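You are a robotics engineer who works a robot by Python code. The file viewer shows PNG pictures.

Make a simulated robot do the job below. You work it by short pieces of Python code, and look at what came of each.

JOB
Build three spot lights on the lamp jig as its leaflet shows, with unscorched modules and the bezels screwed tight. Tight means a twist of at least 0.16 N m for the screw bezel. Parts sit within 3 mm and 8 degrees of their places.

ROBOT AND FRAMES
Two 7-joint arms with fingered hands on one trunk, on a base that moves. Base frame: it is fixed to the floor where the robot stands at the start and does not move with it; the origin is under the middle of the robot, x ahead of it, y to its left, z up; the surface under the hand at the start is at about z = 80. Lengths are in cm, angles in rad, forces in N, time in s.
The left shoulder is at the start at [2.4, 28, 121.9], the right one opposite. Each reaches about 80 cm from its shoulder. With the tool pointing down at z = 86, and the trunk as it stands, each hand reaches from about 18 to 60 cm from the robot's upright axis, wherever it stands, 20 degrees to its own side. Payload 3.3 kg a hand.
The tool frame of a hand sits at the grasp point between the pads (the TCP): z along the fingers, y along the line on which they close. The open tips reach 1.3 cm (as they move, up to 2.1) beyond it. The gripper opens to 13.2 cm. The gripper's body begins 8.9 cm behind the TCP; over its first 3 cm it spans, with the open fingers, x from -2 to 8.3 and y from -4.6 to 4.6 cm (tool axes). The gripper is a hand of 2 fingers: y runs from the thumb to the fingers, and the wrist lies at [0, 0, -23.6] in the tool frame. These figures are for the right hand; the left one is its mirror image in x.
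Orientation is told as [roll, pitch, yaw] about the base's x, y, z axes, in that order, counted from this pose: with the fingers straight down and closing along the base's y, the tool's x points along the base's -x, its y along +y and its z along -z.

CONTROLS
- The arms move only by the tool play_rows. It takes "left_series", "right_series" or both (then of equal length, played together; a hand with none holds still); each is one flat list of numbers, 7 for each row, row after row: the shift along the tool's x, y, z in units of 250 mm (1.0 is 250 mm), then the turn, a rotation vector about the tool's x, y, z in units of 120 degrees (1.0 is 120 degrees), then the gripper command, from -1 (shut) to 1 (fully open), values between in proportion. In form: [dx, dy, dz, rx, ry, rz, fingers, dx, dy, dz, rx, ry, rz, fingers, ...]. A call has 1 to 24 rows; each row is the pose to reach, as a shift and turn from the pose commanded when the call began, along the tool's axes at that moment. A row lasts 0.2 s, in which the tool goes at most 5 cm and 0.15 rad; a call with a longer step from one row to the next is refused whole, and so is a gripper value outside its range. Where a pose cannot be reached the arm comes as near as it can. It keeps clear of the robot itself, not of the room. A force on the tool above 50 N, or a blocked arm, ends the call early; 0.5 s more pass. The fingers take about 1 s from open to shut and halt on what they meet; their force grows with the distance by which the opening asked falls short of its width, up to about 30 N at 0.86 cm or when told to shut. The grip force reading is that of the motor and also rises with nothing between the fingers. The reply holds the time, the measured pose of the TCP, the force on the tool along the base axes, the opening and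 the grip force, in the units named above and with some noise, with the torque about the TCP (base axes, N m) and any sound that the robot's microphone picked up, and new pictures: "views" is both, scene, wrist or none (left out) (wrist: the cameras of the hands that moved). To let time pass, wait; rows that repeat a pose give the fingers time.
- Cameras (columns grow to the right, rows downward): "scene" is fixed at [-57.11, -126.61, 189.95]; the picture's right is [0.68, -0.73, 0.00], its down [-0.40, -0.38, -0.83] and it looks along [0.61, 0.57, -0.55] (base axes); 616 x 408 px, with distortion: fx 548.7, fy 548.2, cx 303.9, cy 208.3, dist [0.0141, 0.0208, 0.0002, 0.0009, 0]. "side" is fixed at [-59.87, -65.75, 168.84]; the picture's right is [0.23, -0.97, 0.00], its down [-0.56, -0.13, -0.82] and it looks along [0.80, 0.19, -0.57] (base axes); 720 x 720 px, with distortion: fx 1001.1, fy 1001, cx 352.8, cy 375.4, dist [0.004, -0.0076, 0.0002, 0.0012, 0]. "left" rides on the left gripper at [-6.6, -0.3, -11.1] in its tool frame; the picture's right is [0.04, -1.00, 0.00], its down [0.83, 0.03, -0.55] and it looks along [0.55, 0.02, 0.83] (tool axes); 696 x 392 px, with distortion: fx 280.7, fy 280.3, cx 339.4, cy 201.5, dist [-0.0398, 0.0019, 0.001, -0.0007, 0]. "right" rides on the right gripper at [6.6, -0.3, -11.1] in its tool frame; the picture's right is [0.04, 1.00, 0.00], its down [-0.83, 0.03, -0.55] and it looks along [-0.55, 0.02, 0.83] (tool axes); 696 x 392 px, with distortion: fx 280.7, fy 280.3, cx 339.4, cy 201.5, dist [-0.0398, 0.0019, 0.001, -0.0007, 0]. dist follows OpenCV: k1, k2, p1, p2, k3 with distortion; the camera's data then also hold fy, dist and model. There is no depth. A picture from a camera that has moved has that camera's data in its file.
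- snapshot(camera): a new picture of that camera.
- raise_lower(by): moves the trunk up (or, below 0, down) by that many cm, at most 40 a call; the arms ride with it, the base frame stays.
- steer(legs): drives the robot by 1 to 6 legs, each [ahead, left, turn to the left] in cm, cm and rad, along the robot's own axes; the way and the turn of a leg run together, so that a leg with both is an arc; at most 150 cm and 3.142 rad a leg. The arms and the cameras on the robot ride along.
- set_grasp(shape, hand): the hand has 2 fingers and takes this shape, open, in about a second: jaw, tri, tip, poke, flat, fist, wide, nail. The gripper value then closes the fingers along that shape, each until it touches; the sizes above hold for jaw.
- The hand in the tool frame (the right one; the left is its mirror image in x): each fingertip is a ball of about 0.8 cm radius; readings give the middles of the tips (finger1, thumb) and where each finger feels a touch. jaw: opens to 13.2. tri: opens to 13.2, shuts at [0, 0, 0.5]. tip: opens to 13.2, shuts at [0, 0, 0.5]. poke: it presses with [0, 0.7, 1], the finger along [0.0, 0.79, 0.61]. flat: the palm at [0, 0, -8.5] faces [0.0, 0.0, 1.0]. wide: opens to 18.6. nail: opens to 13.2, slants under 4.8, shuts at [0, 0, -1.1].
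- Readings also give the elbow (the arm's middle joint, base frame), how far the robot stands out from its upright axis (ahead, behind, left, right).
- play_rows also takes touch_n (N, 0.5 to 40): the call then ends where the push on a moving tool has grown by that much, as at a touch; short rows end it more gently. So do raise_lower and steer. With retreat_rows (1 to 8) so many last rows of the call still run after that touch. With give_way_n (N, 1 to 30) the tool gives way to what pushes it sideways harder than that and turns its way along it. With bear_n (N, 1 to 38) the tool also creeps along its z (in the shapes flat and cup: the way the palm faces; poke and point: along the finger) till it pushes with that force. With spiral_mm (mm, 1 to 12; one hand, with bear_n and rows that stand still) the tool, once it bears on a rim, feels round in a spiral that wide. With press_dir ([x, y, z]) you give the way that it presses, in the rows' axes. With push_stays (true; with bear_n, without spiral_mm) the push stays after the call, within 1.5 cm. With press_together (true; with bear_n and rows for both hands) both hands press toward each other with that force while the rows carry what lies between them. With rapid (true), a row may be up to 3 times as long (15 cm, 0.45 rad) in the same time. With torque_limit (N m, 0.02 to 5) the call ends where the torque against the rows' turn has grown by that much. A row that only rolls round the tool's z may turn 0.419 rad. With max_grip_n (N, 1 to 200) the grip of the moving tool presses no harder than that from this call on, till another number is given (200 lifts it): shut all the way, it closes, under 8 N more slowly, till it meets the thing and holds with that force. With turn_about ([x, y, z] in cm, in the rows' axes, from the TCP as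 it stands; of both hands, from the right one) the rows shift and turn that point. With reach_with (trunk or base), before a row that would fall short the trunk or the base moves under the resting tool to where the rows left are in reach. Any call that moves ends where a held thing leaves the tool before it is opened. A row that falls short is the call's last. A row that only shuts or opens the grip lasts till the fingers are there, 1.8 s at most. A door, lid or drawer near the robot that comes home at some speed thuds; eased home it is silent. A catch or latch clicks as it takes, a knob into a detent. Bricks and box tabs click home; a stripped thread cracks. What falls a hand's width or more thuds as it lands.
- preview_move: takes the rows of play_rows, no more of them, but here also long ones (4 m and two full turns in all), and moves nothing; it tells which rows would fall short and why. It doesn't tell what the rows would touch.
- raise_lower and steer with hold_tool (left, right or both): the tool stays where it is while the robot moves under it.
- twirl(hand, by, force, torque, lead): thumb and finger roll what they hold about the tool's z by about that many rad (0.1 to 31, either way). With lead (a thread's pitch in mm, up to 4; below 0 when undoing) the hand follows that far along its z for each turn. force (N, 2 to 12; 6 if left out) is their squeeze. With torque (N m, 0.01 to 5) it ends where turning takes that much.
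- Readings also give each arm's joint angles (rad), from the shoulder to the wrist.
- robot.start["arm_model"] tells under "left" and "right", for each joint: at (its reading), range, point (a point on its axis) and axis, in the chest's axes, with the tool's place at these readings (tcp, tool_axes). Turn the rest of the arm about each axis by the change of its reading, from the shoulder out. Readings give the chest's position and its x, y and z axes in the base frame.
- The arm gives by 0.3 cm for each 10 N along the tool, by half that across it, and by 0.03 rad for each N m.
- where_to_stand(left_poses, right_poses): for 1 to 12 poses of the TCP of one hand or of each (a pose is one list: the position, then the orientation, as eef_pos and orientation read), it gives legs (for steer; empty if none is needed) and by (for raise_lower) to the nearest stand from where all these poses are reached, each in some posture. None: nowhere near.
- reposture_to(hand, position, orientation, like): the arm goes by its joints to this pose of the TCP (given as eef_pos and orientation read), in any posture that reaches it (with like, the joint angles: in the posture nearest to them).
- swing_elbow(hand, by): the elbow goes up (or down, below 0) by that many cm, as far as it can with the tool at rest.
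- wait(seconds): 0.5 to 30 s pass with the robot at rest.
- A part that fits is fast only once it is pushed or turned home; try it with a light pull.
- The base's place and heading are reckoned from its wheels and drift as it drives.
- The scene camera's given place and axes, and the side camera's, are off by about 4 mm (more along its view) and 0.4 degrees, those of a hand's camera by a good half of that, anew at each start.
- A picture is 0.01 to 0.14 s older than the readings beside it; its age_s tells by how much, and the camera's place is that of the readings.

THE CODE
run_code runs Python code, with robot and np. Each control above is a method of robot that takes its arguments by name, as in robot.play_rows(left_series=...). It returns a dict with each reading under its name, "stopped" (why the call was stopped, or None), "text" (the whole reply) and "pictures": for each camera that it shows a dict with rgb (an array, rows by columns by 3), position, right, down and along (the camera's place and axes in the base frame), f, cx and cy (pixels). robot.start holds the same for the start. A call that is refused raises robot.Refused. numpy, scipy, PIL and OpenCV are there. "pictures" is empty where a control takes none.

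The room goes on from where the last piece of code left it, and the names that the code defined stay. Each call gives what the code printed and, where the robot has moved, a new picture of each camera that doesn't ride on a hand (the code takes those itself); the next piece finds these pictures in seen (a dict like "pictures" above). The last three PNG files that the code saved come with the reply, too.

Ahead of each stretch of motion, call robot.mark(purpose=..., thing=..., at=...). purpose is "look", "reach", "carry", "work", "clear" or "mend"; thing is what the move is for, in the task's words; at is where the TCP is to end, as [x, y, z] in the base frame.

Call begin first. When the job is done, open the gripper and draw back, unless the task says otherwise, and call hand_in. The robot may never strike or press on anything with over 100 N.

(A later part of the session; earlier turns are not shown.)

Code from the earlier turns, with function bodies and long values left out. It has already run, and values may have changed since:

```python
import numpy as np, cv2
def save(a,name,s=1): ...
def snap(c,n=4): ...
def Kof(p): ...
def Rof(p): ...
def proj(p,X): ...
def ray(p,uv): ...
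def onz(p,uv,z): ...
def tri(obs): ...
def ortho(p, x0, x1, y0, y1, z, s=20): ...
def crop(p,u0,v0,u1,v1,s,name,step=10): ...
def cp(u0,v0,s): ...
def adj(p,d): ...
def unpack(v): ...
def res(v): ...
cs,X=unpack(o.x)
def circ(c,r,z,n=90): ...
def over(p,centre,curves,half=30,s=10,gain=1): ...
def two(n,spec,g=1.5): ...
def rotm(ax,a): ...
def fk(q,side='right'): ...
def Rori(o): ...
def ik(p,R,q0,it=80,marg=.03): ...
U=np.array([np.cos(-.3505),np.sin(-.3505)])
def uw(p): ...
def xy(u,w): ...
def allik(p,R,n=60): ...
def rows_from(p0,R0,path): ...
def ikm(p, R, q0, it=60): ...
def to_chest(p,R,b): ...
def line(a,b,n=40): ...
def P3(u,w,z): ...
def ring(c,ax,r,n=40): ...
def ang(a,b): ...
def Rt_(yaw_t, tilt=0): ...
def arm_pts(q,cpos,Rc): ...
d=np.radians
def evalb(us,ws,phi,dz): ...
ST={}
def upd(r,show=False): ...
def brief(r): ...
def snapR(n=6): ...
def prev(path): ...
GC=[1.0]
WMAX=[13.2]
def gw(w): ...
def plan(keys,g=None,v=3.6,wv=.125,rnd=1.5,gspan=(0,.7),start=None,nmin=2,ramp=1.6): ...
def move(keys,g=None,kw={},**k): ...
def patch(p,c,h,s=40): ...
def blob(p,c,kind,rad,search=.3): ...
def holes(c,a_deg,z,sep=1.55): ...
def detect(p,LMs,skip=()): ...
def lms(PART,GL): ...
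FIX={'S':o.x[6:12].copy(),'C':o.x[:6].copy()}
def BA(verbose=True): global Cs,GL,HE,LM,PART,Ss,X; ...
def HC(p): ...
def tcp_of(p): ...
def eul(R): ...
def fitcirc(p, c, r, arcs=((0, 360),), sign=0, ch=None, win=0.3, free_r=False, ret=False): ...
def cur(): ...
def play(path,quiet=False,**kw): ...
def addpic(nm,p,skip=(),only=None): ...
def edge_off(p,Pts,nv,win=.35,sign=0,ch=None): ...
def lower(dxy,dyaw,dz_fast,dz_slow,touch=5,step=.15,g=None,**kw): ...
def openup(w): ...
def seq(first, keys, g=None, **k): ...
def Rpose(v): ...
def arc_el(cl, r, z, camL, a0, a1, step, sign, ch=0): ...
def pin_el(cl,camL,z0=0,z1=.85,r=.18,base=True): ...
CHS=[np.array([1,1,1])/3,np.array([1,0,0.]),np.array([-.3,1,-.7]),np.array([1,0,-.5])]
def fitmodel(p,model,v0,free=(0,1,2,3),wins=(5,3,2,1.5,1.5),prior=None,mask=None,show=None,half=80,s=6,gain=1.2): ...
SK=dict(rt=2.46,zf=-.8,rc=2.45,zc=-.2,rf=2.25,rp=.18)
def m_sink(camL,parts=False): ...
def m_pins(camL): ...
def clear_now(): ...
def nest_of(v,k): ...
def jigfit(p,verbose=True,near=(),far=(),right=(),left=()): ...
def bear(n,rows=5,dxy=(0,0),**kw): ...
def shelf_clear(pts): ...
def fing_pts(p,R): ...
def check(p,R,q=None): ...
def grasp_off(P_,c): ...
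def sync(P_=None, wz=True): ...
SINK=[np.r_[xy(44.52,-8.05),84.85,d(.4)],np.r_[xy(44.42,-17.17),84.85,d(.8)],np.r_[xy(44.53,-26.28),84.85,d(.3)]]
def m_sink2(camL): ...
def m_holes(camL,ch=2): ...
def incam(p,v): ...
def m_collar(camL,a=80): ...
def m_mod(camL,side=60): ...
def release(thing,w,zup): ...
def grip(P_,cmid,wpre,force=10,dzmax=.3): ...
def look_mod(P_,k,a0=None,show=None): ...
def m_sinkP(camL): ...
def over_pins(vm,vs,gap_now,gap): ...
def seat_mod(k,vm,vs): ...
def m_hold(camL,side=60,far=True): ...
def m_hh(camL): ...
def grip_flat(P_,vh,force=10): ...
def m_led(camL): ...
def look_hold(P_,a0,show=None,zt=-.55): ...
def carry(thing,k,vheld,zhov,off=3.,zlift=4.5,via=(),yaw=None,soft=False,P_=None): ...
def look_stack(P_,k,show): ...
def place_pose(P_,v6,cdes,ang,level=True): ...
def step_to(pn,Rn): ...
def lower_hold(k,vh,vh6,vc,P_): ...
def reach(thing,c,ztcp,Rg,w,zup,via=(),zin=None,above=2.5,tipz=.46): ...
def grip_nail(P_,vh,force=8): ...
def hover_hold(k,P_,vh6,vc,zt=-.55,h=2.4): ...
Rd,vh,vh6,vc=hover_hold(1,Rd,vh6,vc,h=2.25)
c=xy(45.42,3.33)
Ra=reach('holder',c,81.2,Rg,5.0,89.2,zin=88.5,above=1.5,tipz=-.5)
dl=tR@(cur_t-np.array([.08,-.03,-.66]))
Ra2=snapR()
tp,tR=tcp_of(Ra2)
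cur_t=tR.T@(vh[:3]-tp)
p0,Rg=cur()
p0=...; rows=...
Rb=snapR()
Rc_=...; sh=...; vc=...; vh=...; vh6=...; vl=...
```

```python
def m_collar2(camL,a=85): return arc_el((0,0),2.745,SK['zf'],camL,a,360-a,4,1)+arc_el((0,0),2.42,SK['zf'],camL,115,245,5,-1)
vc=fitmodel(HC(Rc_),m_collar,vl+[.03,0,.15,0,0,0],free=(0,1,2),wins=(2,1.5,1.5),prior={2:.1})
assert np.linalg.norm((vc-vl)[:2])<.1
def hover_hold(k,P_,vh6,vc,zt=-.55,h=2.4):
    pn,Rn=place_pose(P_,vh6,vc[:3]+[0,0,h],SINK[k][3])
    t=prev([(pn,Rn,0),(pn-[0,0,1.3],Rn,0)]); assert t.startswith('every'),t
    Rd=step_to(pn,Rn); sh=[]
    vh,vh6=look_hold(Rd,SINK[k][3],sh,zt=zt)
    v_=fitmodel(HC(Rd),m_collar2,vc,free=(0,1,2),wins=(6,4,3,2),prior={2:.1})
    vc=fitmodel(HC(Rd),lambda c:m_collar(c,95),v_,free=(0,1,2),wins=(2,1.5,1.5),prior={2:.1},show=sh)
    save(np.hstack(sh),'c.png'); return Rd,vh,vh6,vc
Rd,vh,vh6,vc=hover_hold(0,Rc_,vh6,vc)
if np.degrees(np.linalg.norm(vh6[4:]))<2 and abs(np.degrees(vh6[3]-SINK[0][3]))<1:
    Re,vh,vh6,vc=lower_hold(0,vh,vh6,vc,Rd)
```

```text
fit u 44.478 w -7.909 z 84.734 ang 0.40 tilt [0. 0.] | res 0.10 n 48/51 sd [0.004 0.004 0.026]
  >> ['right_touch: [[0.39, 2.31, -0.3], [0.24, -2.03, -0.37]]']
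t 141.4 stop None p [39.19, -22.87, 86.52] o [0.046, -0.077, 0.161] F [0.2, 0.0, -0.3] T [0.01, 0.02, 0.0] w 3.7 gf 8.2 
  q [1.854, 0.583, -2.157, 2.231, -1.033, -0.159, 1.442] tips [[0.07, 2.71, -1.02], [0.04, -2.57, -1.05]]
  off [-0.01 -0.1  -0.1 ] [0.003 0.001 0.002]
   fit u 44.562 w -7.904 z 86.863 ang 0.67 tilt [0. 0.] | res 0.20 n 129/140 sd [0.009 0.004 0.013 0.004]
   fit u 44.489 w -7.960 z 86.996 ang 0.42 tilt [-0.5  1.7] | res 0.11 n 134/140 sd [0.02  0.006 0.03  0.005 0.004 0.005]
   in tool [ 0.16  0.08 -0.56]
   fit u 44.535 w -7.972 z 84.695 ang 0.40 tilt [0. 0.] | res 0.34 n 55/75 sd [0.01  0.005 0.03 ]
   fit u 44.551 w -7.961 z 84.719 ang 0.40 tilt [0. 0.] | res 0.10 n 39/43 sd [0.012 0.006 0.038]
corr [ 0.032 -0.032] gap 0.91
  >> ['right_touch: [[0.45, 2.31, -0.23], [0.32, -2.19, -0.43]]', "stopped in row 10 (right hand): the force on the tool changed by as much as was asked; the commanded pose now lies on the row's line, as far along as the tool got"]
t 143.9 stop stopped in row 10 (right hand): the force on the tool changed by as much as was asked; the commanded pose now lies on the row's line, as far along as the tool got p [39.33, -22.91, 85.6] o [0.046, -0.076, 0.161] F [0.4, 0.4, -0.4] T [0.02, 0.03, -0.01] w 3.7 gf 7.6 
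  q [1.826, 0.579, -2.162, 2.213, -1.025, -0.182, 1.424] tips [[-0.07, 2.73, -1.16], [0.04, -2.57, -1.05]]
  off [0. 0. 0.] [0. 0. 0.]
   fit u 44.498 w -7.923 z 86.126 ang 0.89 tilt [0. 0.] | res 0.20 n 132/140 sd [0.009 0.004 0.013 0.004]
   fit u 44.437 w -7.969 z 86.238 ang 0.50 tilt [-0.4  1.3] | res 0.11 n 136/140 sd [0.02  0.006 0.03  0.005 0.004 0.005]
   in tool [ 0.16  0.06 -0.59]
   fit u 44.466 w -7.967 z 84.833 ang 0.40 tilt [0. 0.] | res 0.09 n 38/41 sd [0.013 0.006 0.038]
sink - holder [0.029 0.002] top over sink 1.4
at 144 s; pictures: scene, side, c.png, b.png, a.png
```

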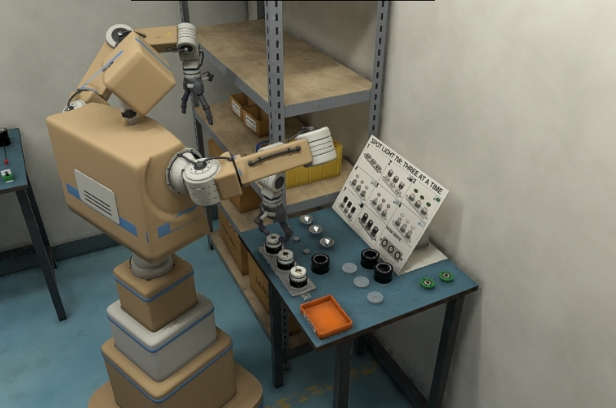

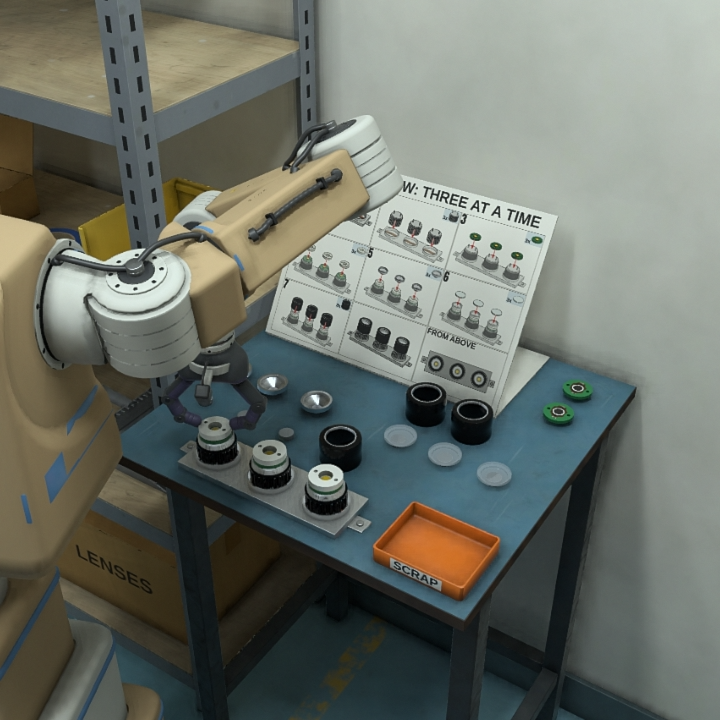

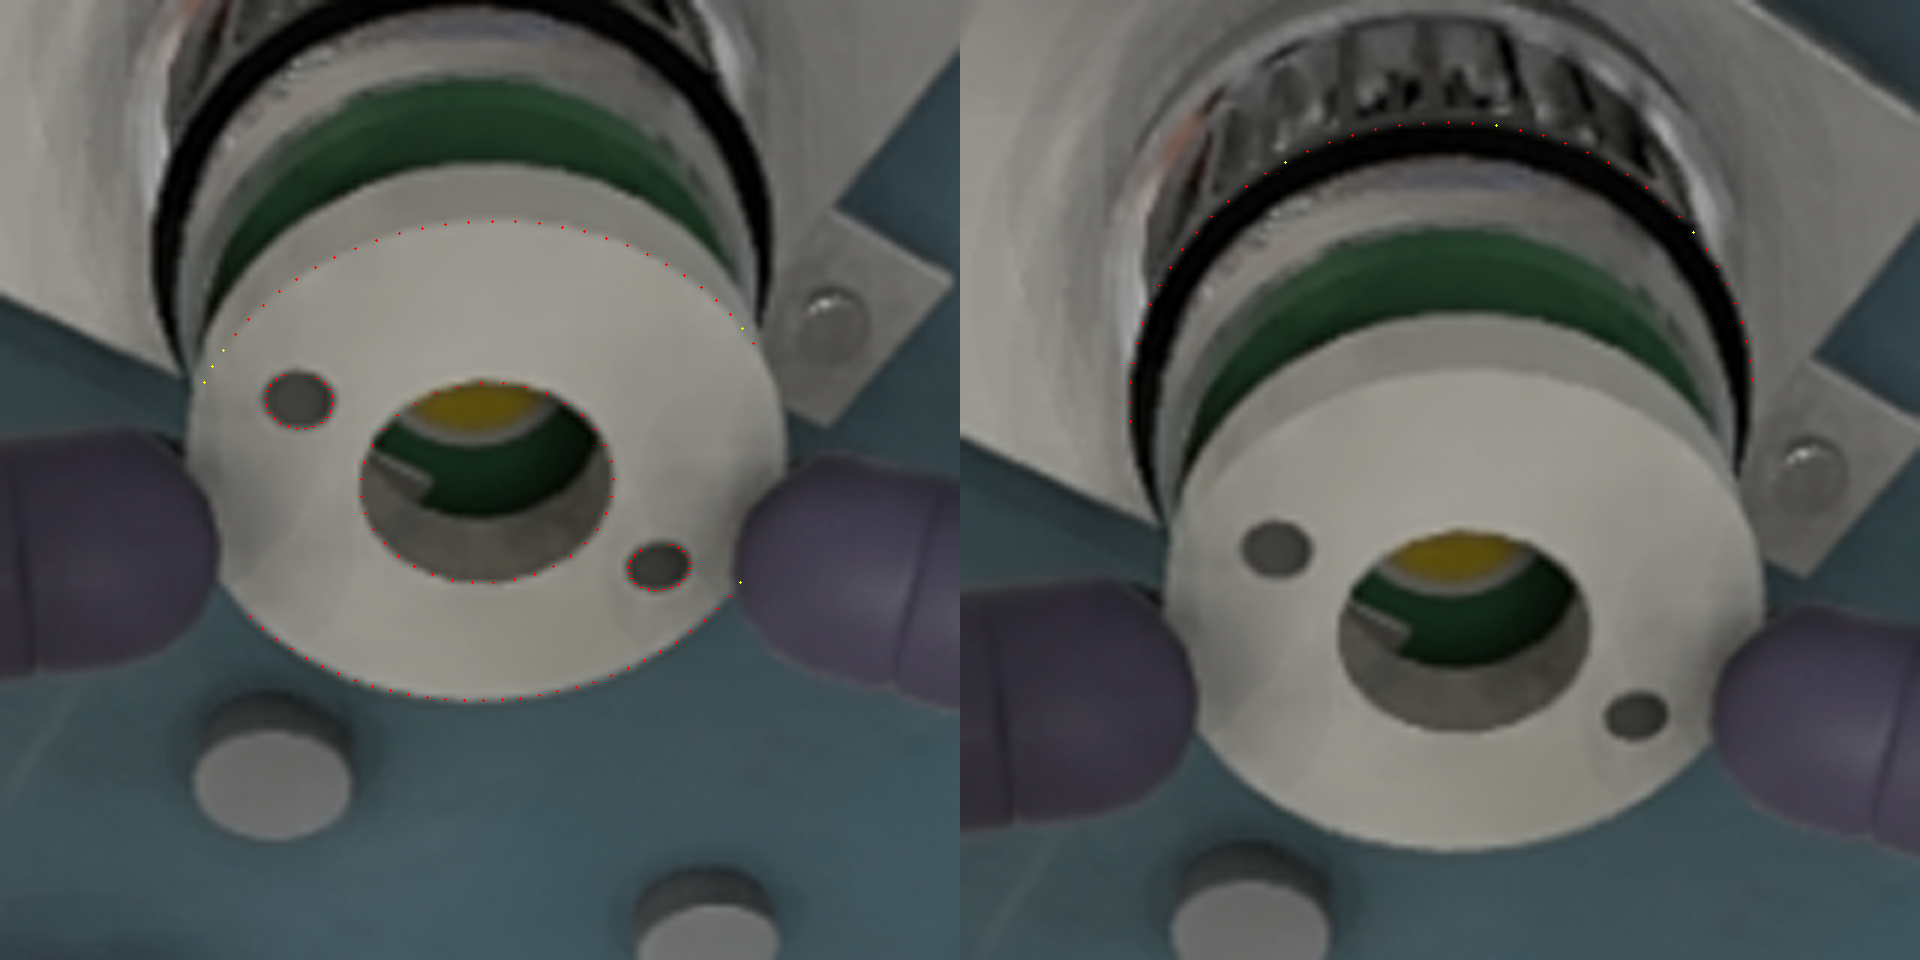

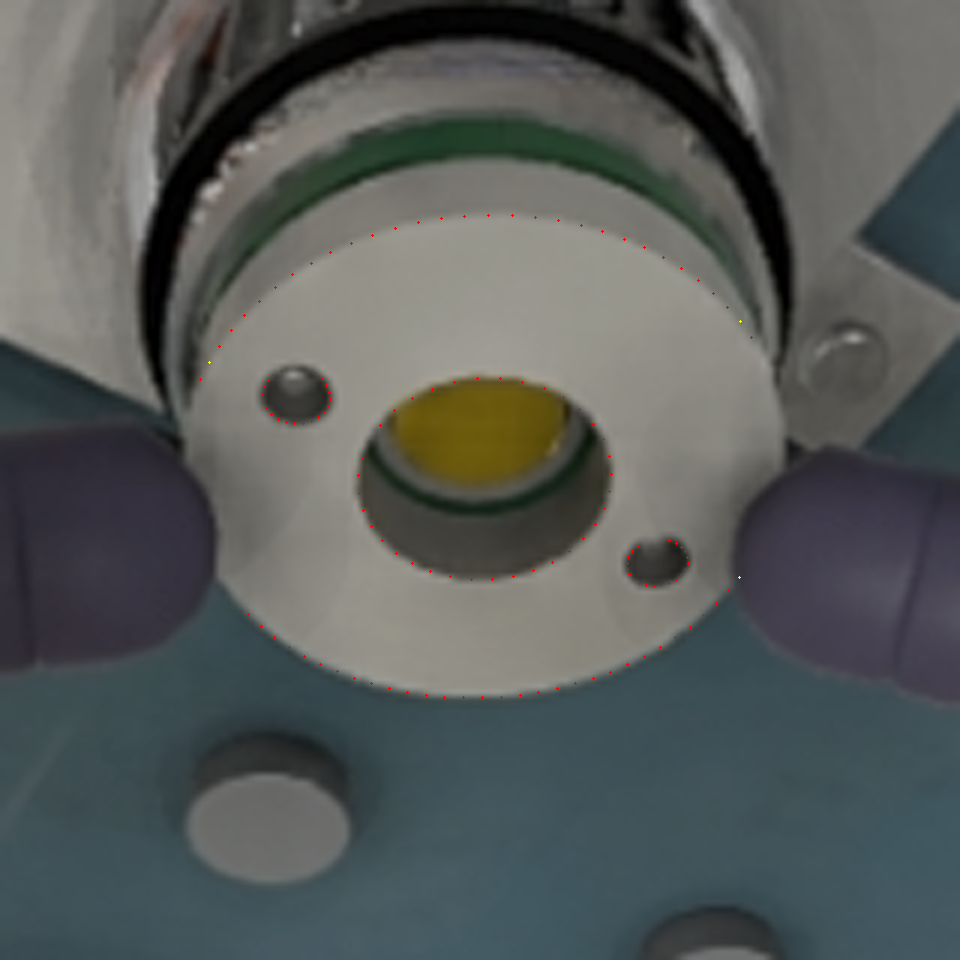

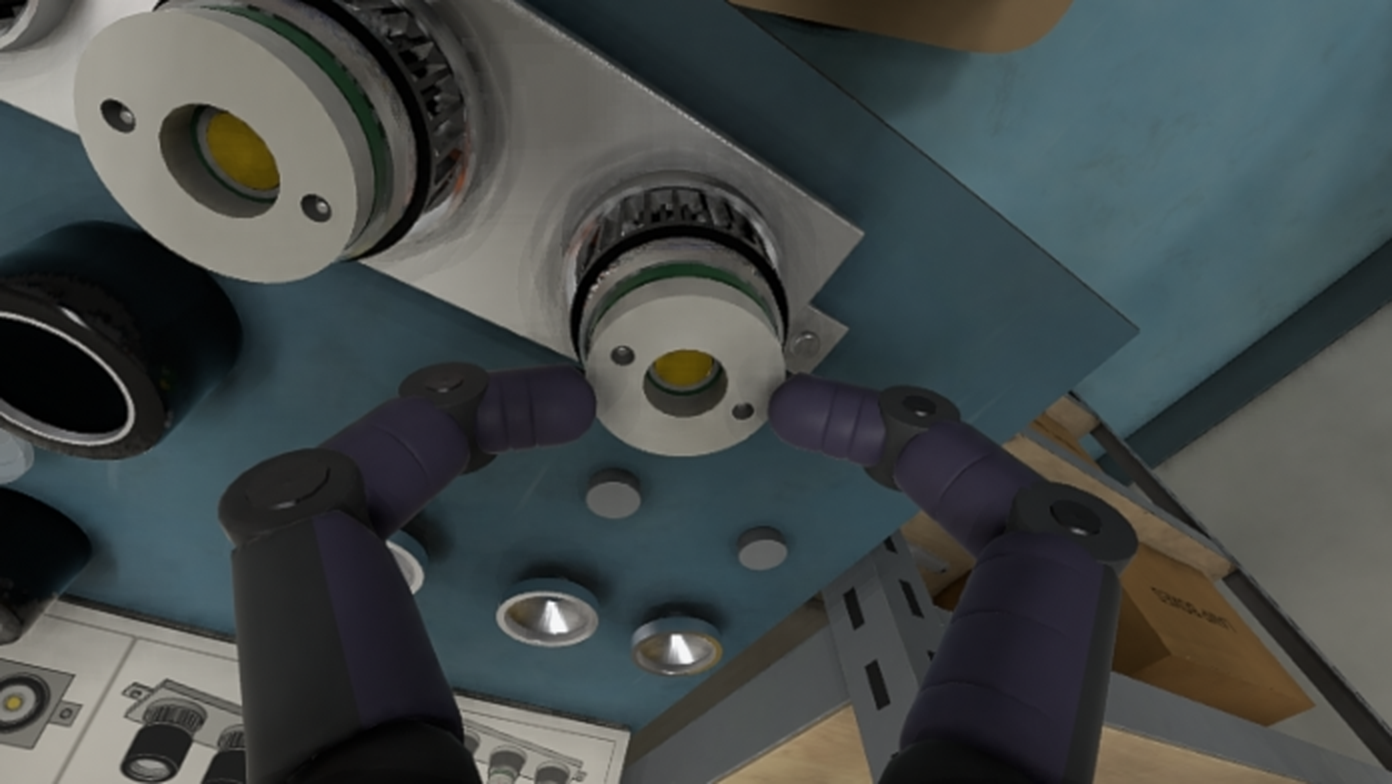

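View /workdir/runs/start0/leaf.png

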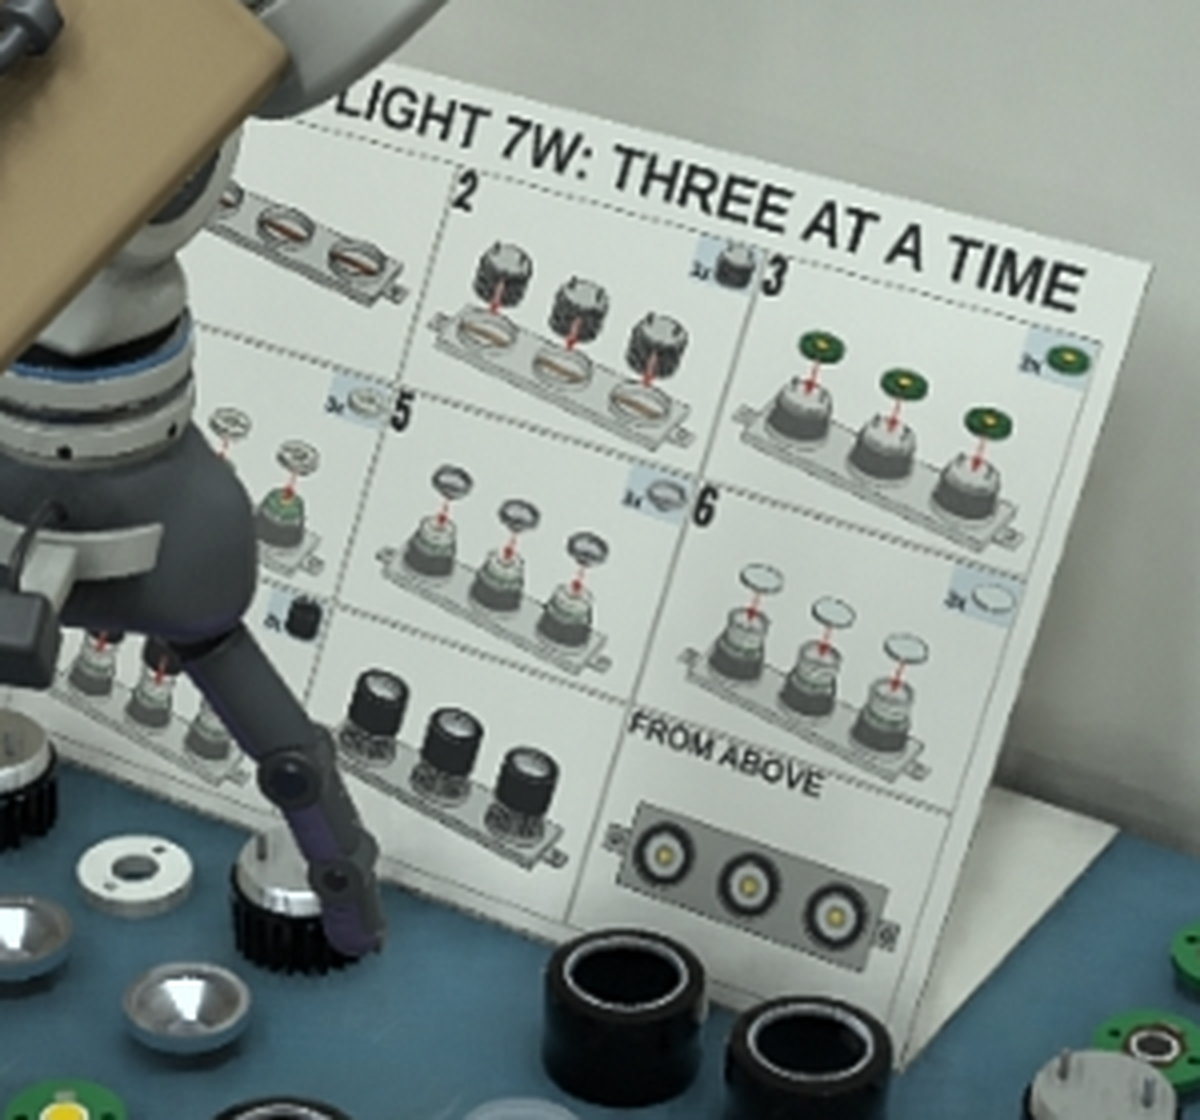

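```python
Sn=adj(snap('side',6),FIX['S']); save(Sn['rgb'],'a.png',1.5)
P_=snapR(); save(P_['rgb'],'b.png',2)
print(ST.keys()); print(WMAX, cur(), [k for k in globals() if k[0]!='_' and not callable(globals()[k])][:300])
```

```text
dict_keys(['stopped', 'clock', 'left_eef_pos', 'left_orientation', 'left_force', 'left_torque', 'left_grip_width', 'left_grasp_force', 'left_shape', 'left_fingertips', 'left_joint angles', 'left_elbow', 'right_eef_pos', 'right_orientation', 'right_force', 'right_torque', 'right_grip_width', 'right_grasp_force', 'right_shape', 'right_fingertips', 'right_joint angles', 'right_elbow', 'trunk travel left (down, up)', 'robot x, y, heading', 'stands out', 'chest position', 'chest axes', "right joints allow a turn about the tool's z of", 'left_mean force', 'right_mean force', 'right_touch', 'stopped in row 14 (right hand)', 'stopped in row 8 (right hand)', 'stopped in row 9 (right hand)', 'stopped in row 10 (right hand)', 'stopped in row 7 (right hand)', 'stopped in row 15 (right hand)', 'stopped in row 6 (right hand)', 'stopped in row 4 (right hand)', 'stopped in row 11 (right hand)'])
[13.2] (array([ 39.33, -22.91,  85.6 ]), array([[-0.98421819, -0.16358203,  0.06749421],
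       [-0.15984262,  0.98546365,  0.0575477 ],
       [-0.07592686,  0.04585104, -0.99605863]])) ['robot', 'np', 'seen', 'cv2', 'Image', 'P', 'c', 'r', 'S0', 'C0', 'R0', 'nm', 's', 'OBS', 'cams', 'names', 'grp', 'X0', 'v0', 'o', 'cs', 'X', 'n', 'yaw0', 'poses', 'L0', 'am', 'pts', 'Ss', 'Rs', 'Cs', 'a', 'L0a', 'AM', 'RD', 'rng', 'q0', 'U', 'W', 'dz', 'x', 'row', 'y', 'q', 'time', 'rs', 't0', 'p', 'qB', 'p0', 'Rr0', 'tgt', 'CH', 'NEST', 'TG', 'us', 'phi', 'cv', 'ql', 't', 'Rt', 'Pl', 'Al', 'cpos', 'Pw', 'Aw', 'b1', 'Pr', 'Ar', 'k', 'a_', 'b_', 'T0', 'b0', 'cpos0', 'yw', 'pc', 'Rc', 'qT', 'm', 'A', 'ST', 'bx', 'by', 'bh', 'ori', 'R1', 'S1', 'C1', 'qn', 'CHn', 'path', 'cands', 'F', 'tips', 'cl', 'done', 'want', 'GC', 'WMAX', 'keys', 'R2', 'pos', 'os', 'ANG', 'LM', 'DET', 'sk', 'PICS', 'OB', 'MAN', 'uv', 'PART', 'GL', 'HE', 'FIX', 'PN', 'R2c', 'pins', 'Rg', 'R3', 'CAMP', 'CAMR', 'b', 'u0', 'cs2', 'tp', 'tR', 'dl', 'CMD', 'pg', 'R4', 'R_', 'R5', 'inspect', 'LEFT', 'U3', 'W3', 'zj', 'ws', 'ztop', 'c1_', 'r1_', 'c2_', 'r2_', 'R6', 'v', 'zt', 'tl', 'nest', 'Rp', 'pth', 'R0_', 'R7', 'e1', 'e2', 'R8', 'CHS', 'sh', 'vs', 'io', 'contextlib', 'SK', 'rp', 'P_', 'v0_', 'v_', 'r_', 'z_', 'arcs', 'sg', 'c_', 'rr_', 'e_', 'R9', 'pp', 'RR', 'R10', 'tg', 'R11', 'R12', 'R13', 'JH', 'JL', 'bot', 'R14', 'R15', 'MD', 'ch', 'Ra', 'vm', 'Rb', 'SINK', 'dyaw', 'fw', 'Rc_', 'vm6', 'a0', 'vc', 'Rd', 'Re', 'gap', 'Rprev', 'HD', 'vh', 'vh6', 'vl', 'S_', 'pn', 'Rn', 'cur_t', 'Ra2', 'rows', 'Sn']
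at 144 s; pictures: a.png, b.png
```

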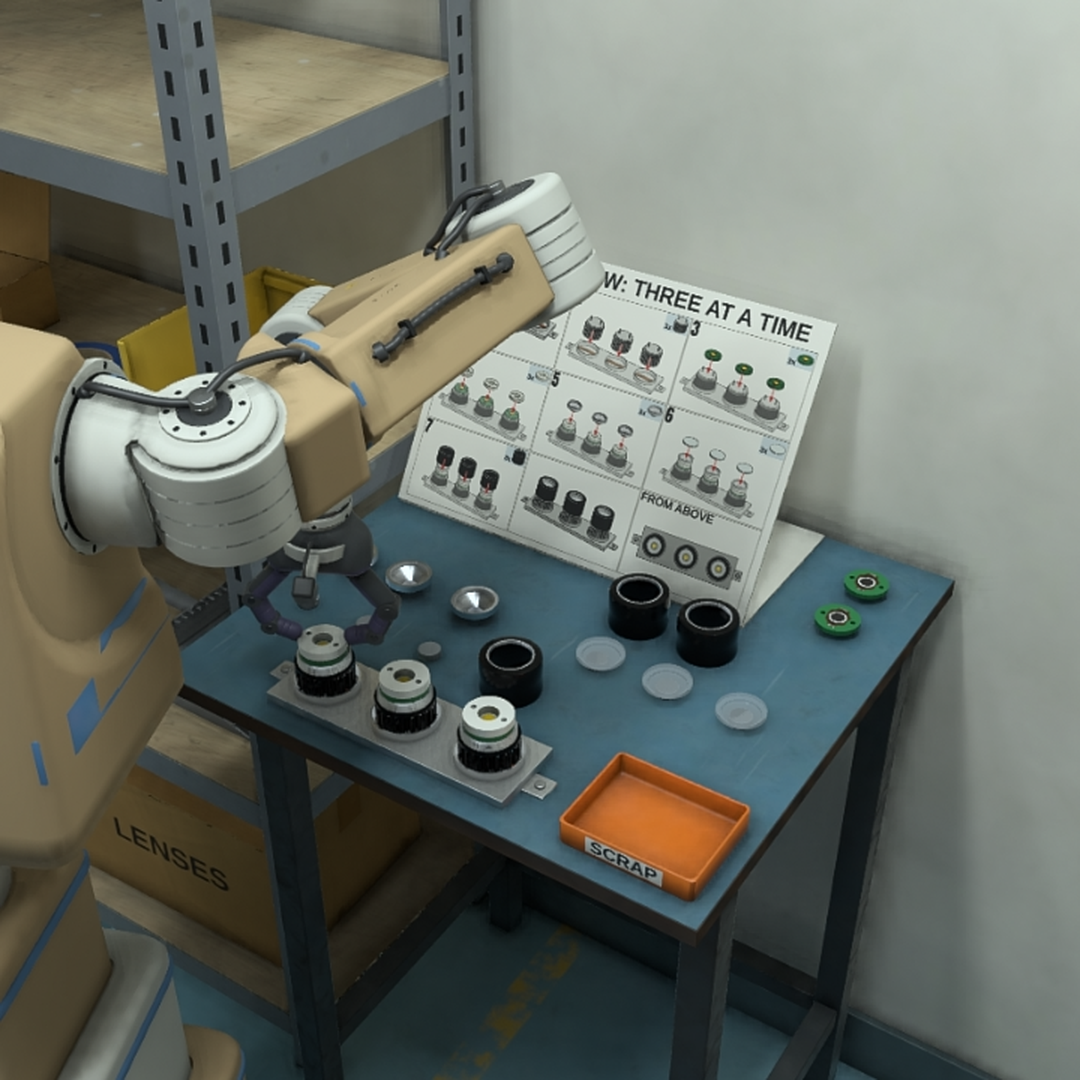

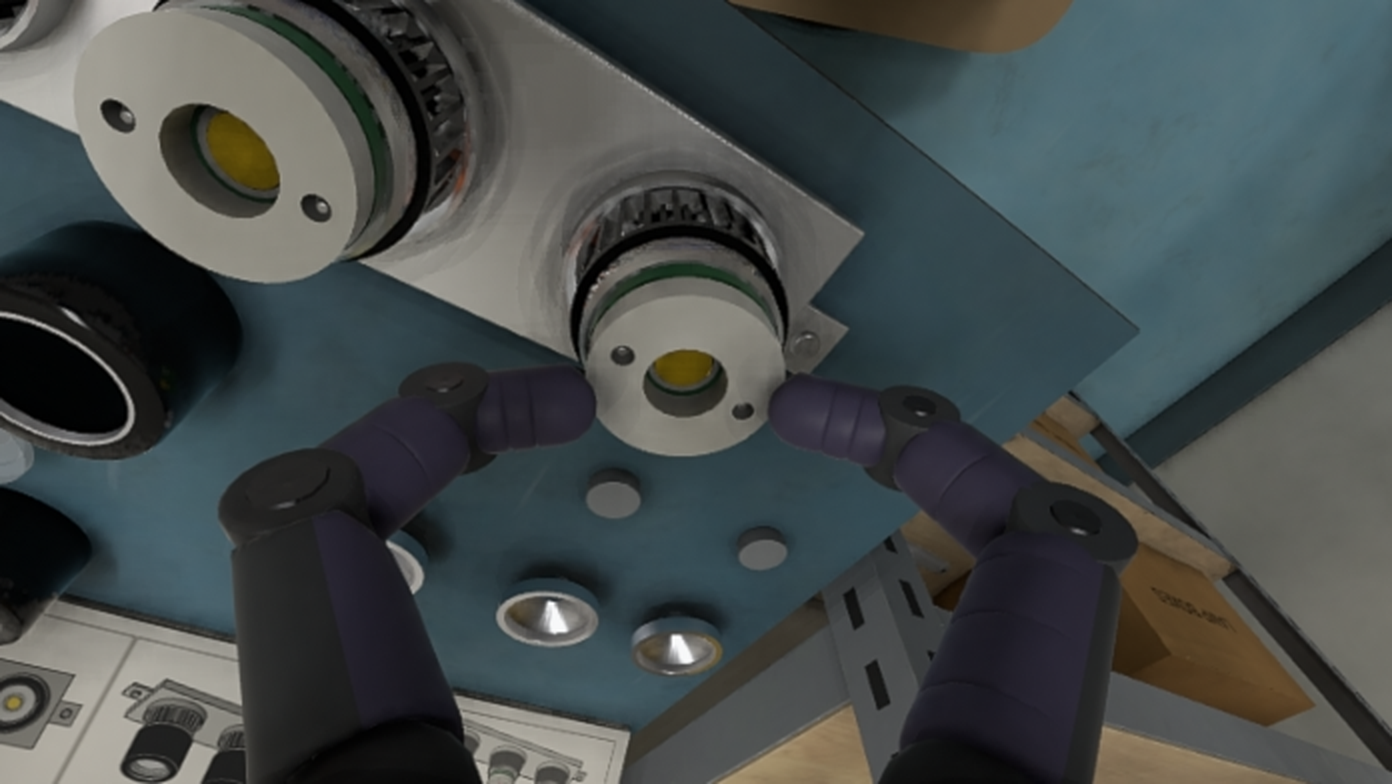

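```python
Sn=adj(snap('side',16),FIX['S'])
crop(Sn,265,240,525,400,5,'a.png',0)
crop(Sn,245,360,520,500,5,'b.png',0)
crop(P_,170,255,380,350,6,'c.png',0)
```

```text
at 144 s; pictures: a.png, b.png, c.png
```

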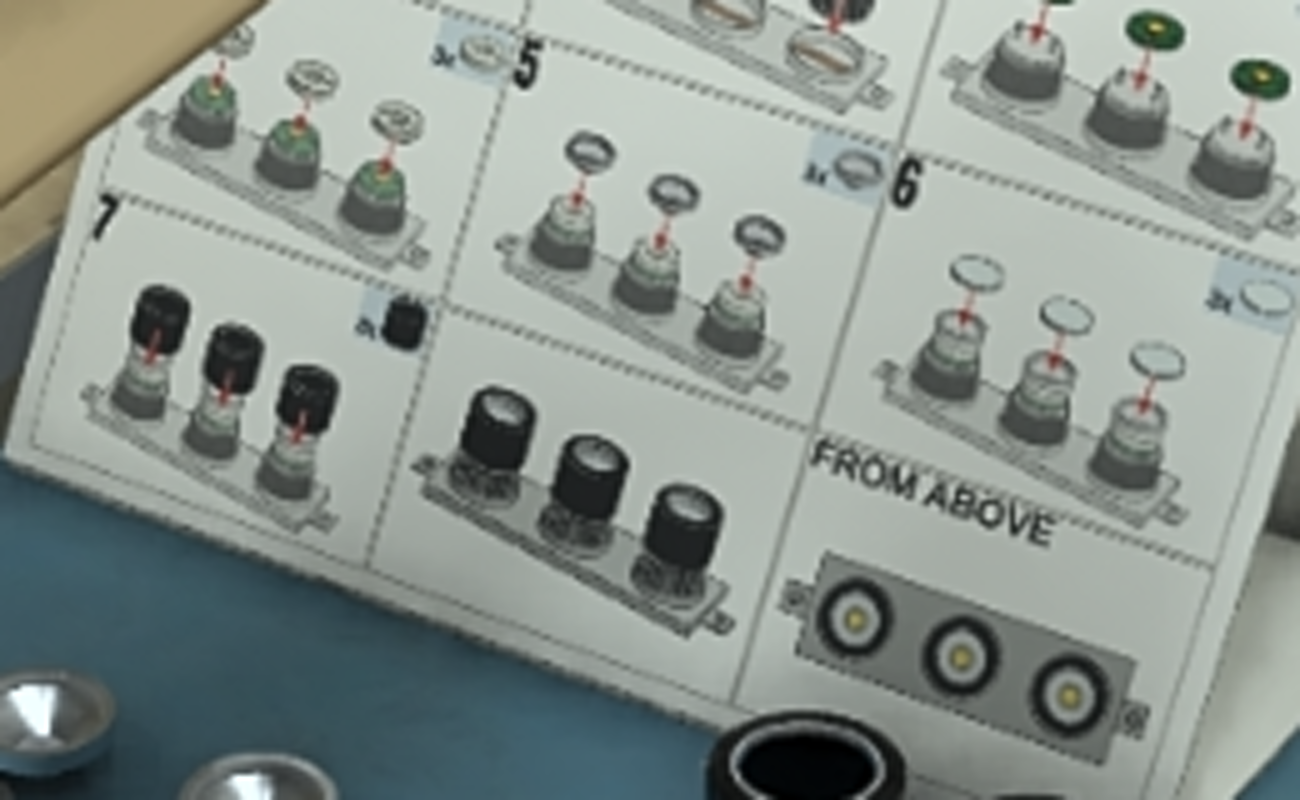

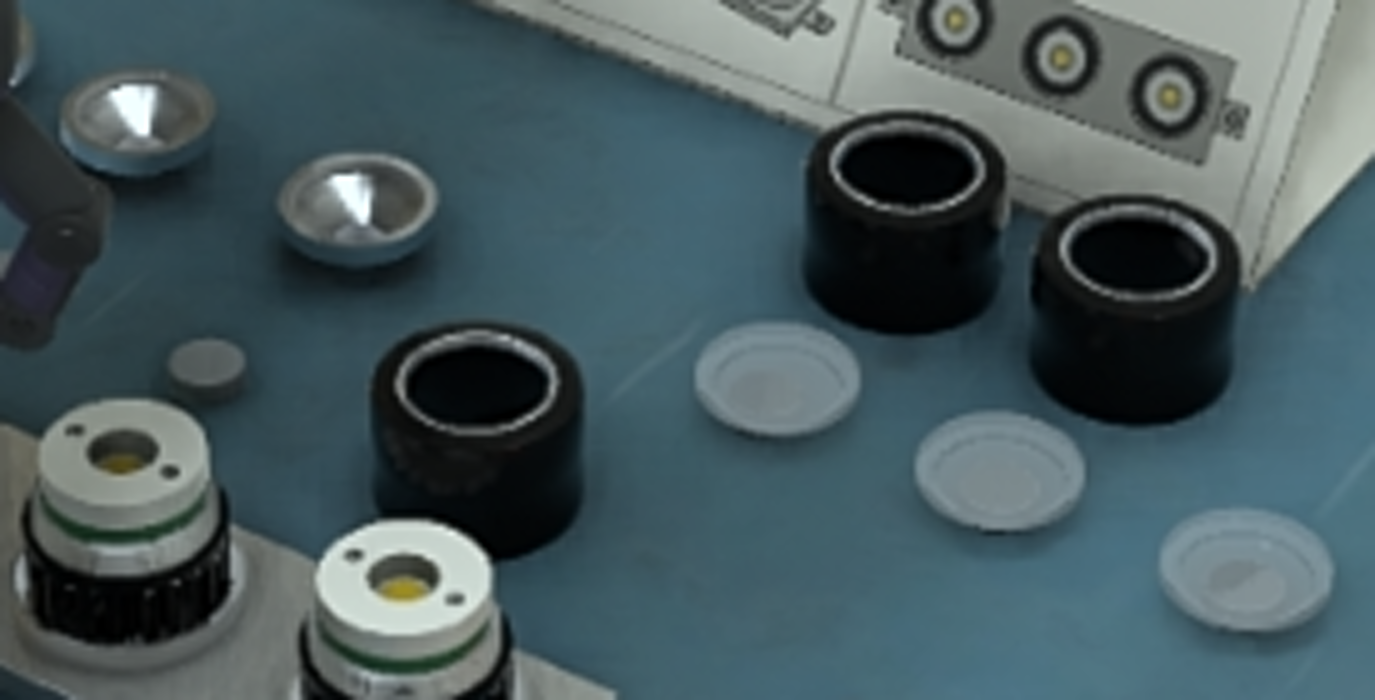

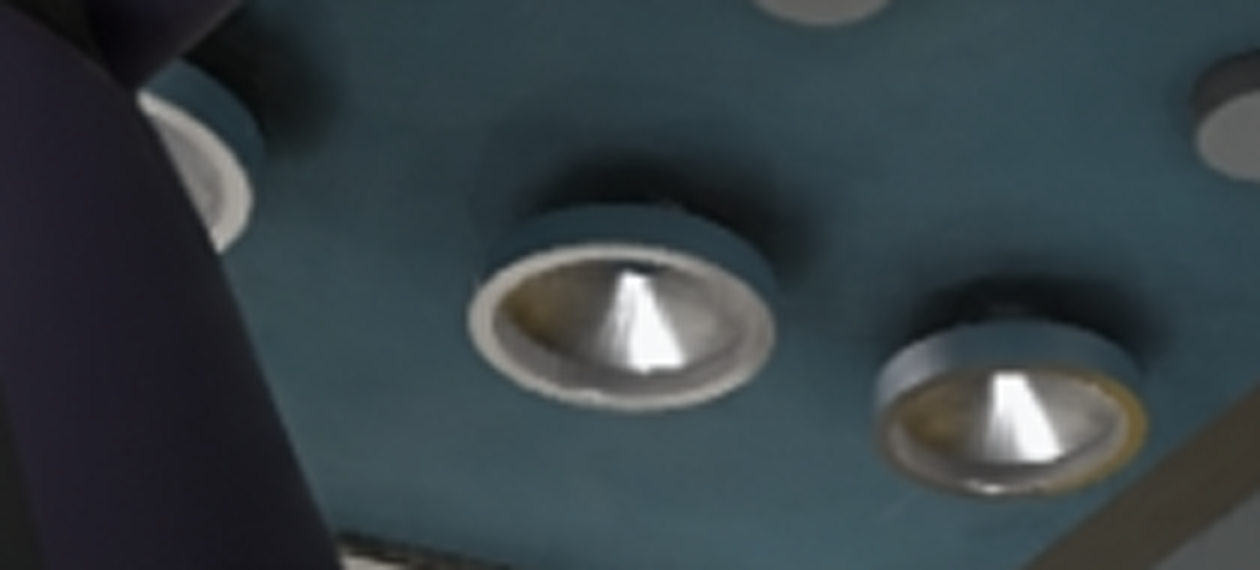

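```python
H_=HC(P_)
ims=[]
for k in ('r1','r2'):
    c=X[k]+.1*np.r_[U[:2],0]
    ims.append(over(H_,c,[circ(c,2.2,82.0),circ(c,1.85,82.0),circ(c,2.2,81.2),circ(c,.85,80)],35,9,1.5))
for k in ('r2','r3'):
    c=X[k]+.1*np.r_[U[:2],0]
    ims.append(over(Sn,c,[circ(c,2.2,82.0,40),circ(c,1.85,82.0,40),circ(c,2.2,81.2,40),circ(c,.85,80,20)],21,15,1.3))
save(np.vstack([np.hstack(ims[:2]),np.hstack(ims[2:])]),'a.png')
for z in (81.9,82.0,82.1,82.2):
    c=X['r2'].copy(); c[2]=z
    a=fitcirc(H_,c,2.2,sign=-1,ch=(1,0,0),win=.4,free_r=True); b=fitcirc(Sn,c,2.2,sign=-1,ch=(1,0,0),win=.4,free_r=True)
    print(z,uw(a[0]),a[1:],uw(b[0]),b[1:])
```

```text
81.9 [61.56874005 -4.41552638] (np.float64(2.3163126764028448), 0.012474276415510122) [61.48273061 -4.70282044] (np.float64(2.1328930220032785), 0.024106879896084465)
82.0 [61.40826379 -4.46945179] (np.float64(2.2997820112613825), 0.011089192825779175) [61.37501469 -4.78587717] (np.float64(2.132137737817385), 0.0250609048261181)
82.1 [61.24467906 -4.52592864] (np.float64(2.2835067016049164), 0.012092313220109632) [61.25830925 -4.87843119] (np.float64(2.126926656689429), 0.02568327001750683)
82.2 [61.0859979  -4.57949895] (np.float64(2.2668917414365057), 0.010724664708468678) [61.14876656 -4.96739935] (np.float64(2.126849401639523), 0.024379941766988905)
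at 144 s; pictures: a.png
```

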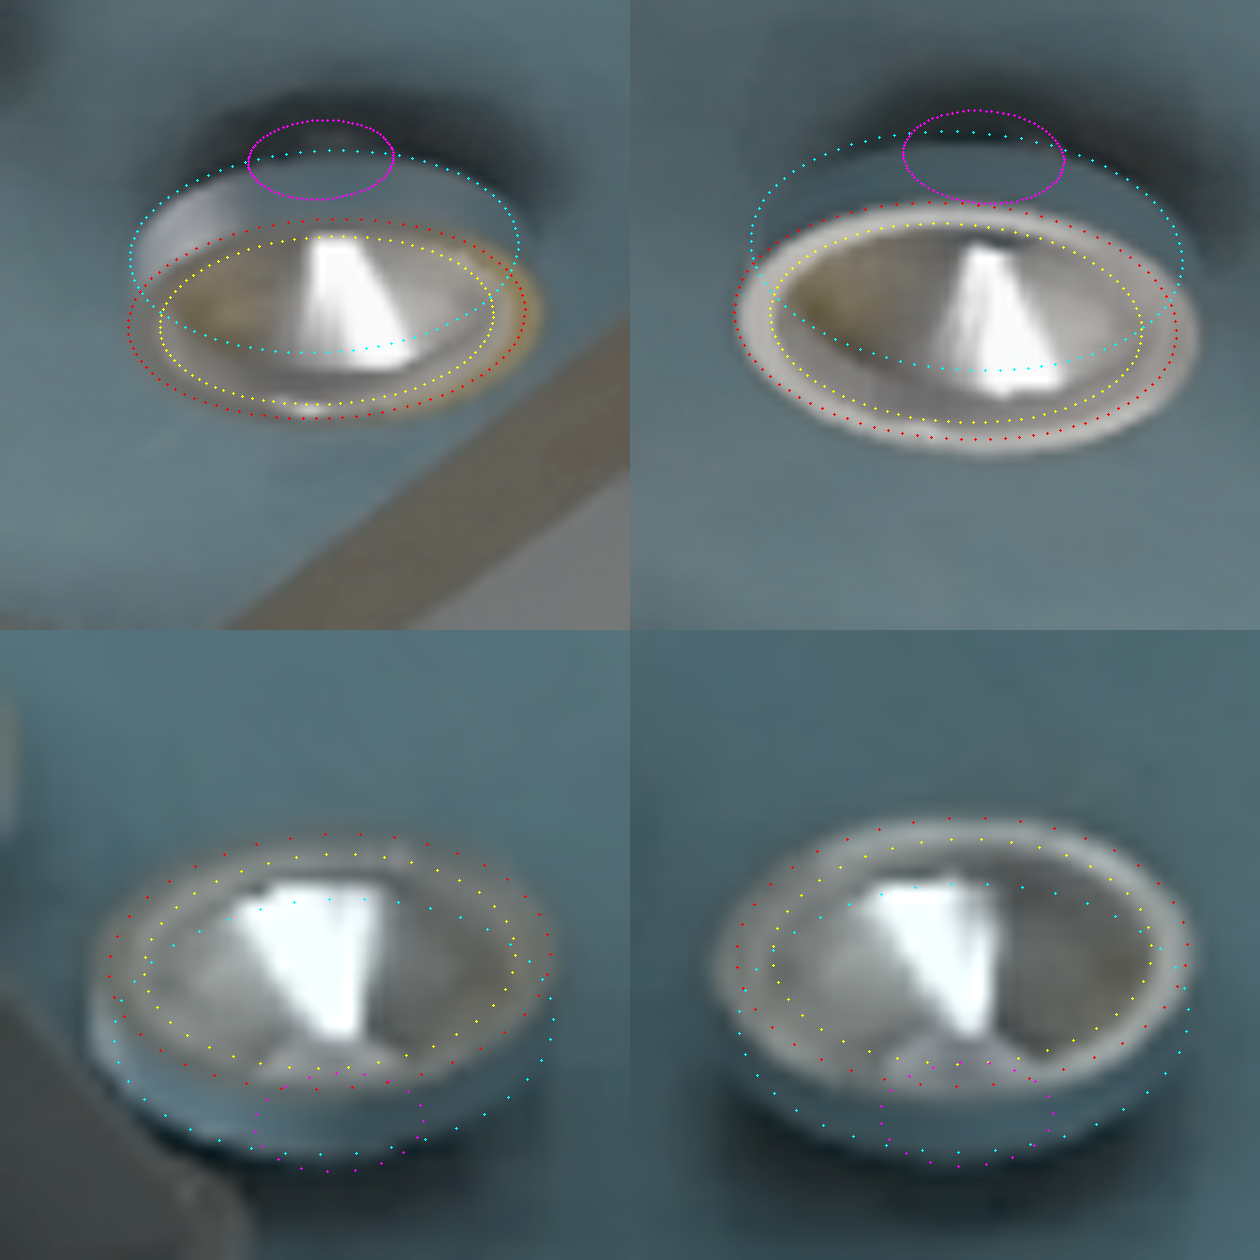

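```python
print(CHS)
if len(CHS)<6 and not any(np.allclose(c,[1,0,0]) for c in CHS): CHS.append(np.array([1,0,0],np.float32))
RED=[i for i,c in enumerate(CHS) if np.allclose(c,[1,0,0])][0]
if not any(np.allclose(c,[1.5,0,-1]) for c in CHS): CHS.append(np.array([1.5,0,-1],np.float32))
RB=[i for i,c in enumerate(CHS) if np.allclose(c,[1.5,0,-1])][0]
RF=dict(r=2.3,ri=1.97,band=.65)
def m_refl0(camL): return arc_el((0,0),RF['r'],0,camL,0,356,4,-1,RB)
sh=[]
for z in (81.8,81.9,82.0):
  print(z)
  for k,p in (('r1',H_),('r2',H_),('r2',Sn),('r3',Sn)):
    v=fitmodel(p,m_refl0,np.r_[X[k][:2]+.2*U[:2],z,0],free=(0,1),wins=(4,3,2,1.5),show=sh if z==81.9 else None,half=35,s=9)
save(np.vstack([np.hstack(sh[:2]),np.hstack(sh[2:])]),'a.png')
for k,opts in (('r1',[(30,4),(40,4),(45,6),(55,6),(60,8),(45,0),(60,0)]),('r2',[(25,0),(30,0),(30,4),(40,4)]),('r3',[(0,0),(20,0),(30,0)])):
    for yw,tl in opts: print(k,yw,tl,check(np.r_[X[k][:2],82.1],Rt_(d(yw),d(tl))),check(np.r_[X[k][:2],89],Rt_(d(yw),d(tl))))
```

```text
[array([0.33333333, 0.33333333, 0.33333333]), array([1., 0., 0.]), array([-0.3,  1. , -0.7]), array([ 1. ,  0. , -0.5])]
81.8
   fit u 61.629 w 2.619 z 81.800 ang 0.00 tilt [0. 0.] | res 0.25 n 62/90 sd [0.016 0.011]
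   fit u 61.717 w -4.365 z 81.800 ang 0.00 tilt [0. 0.] | res 0.29 n 90/90 sd [0.011 0.009]
   fit u 61.496 w -4.459 z 81.800 ang 0.00 tilt [0. 0.] | res 0.20 n 63/90 sd [0.02  0.013]
   fit u 61.483 w -12.552 z 81.800 ang 0.00 tilt [0. 0.] | res 0.10 n 90/90 sd [0.014 0.011]
81.9
   fit u 61.481 w 2.515 z 81.900 ang 0.00 tilt [0. 0.] | res 0.18 n 59/90 sd [0.015 0.01 ]
   fit u 61.567 w -4.416 z 81.900 ang 0.00 tilt [0. 0.] | res 0.10 n 90/90 sd [0.01  0.007]
   fit u 61.387 w -4.546 z 81.900 ang 0.00 tilt [0. 0.] | res 0.19 n 63/90 sd [0.02  0.013]
   fit u 61.373 w -12.632 z 81.900 ang 0.00 tilt [0. 0.] | res 0.10 n 90/90 sd [0.014 0.011]
82.0
   fit u 61.328 w 2.407 z 82.000 ang 0.00 tilt [0. 0.] | res 0.19 n 59/90 sd [0.014 0.01 ]
   fit u 61.411 w -4.468 z 82.000 ang 0.00 tilt [0. 0.] | res 0.09 n 90/90 sd [0.009 0.007]
   fit u 61.278 w -4.634 z 82.000 ang 0.00 tilt [0. 0.] | res 0.19 n 64/90 sd [0.02  0.012]
   fit u 61.264 w -12.712 z 82.000 ang 0.00 tilt [0. 0.] | res 0.10 n 90/90 sd [0.014 0.011]
r1 30 4 {'m': 0.42, 'arm': 2.5, 'fing': 1.1, 'j7': 0.79} {'m': 0.37, 'arm': 2.6, 'fing': 1.5, 'j7': 0.87}
r1 40 4 {'m': 0.43, 'arm': 2.8, 'fing': 1.0, 'j7': 0.62} {'m': 0.38, 'arm': 2.8, 'fing': 1.0, 'j7': 0.69}
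r1 45 6 {'m': 0.44, 'arm': 3.4, 'fing': 1.2, 'j7': 0.56} {'m': 0.4, 'arm': 3.5, 'fing': 1.2, 'j7': 0.63}
r1 55 6 {'m': 0.43, 'arm': 3.7, 'fing': 2.0, 'j7': 0.39} {'m': 0.42, 'arm': 3.8, 'fing': 2.0, 'j7': 0.45}
r1 60 8 {'m': 0.44, 'arm': 4.5, 'fing': 2.6, 'j7': 0.32} {'m': 0.44, 'arm': 4.6, 'fing': 2.6, 'j7': 0.38}
r1 45 0 {'m': 0.35, 'arm': 1.1, 'fing': 0.9, 'j7': 0.45} {'m': 0.33, 'arm': 1.4, 'fing': 0.9, 'j7': 0.52}
r1 60 0 {'m': 0.34, 'arm': 1.1, 'fing': 2.0, 'j7': 0.19} {'m': 0.33, 'arm': 1.5, 'fing': 2.0, 'j7': 0.27}
r2 25 0 {'m': 0.4, 'arm': 8.4, 'fing': 7.2, 'j7': 0.82} {'m': 0.34, 'arm': 8.6, 'fing': 7.2, 'j7': 0.88}
r2 30 0 {'m': 0.4, 'arm': 8.4, 'fing': 7.2, 'j7': 0.73} {'m': 0.35, 'arm': 8.6, 'fing': 7.2, 'j7': 0.8}
r2 30 4 {'m': 0.44, 'arm': 9.3, 'fing': 7.3, 'j7': 0.79} {'m': 0.38, 'arm': 9.4, 'fing': 7.3, 'j7': 0.85}
r2 40 4 {'m': 0.44, 'arm': 9.6, 'fing': 7.7, 'j7': 0.61} {'m': 0.39, 'arm': 9.7, 'fing': 7.7, 'j7': 0.67}
r3 0 0 {'m': 0.39, 'arm': 16.3, 'fing': 15.0, 'j7': 1.17} {'m': 0.33, 'arm': 16.3, 'fing': 15.0, 'j7': 1.23}
r3 20 0 {'m': 0.4, 'arm': 16.3, 'fing': 15.0, 'j7': 0.83} {'m': 0.33, 'arm': 16.3, 'fing': 15.0, 'j7': 0.89}
r3 30 0 {'m': 0.41, 'arm': 16.3, 'fing': 15.1, 'j7': 0.66} {'m': 0.33, 'arm': 16.3, 'fing': 15.1, 'j7': 0.71}
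at 144 s; pictures: a.png
```

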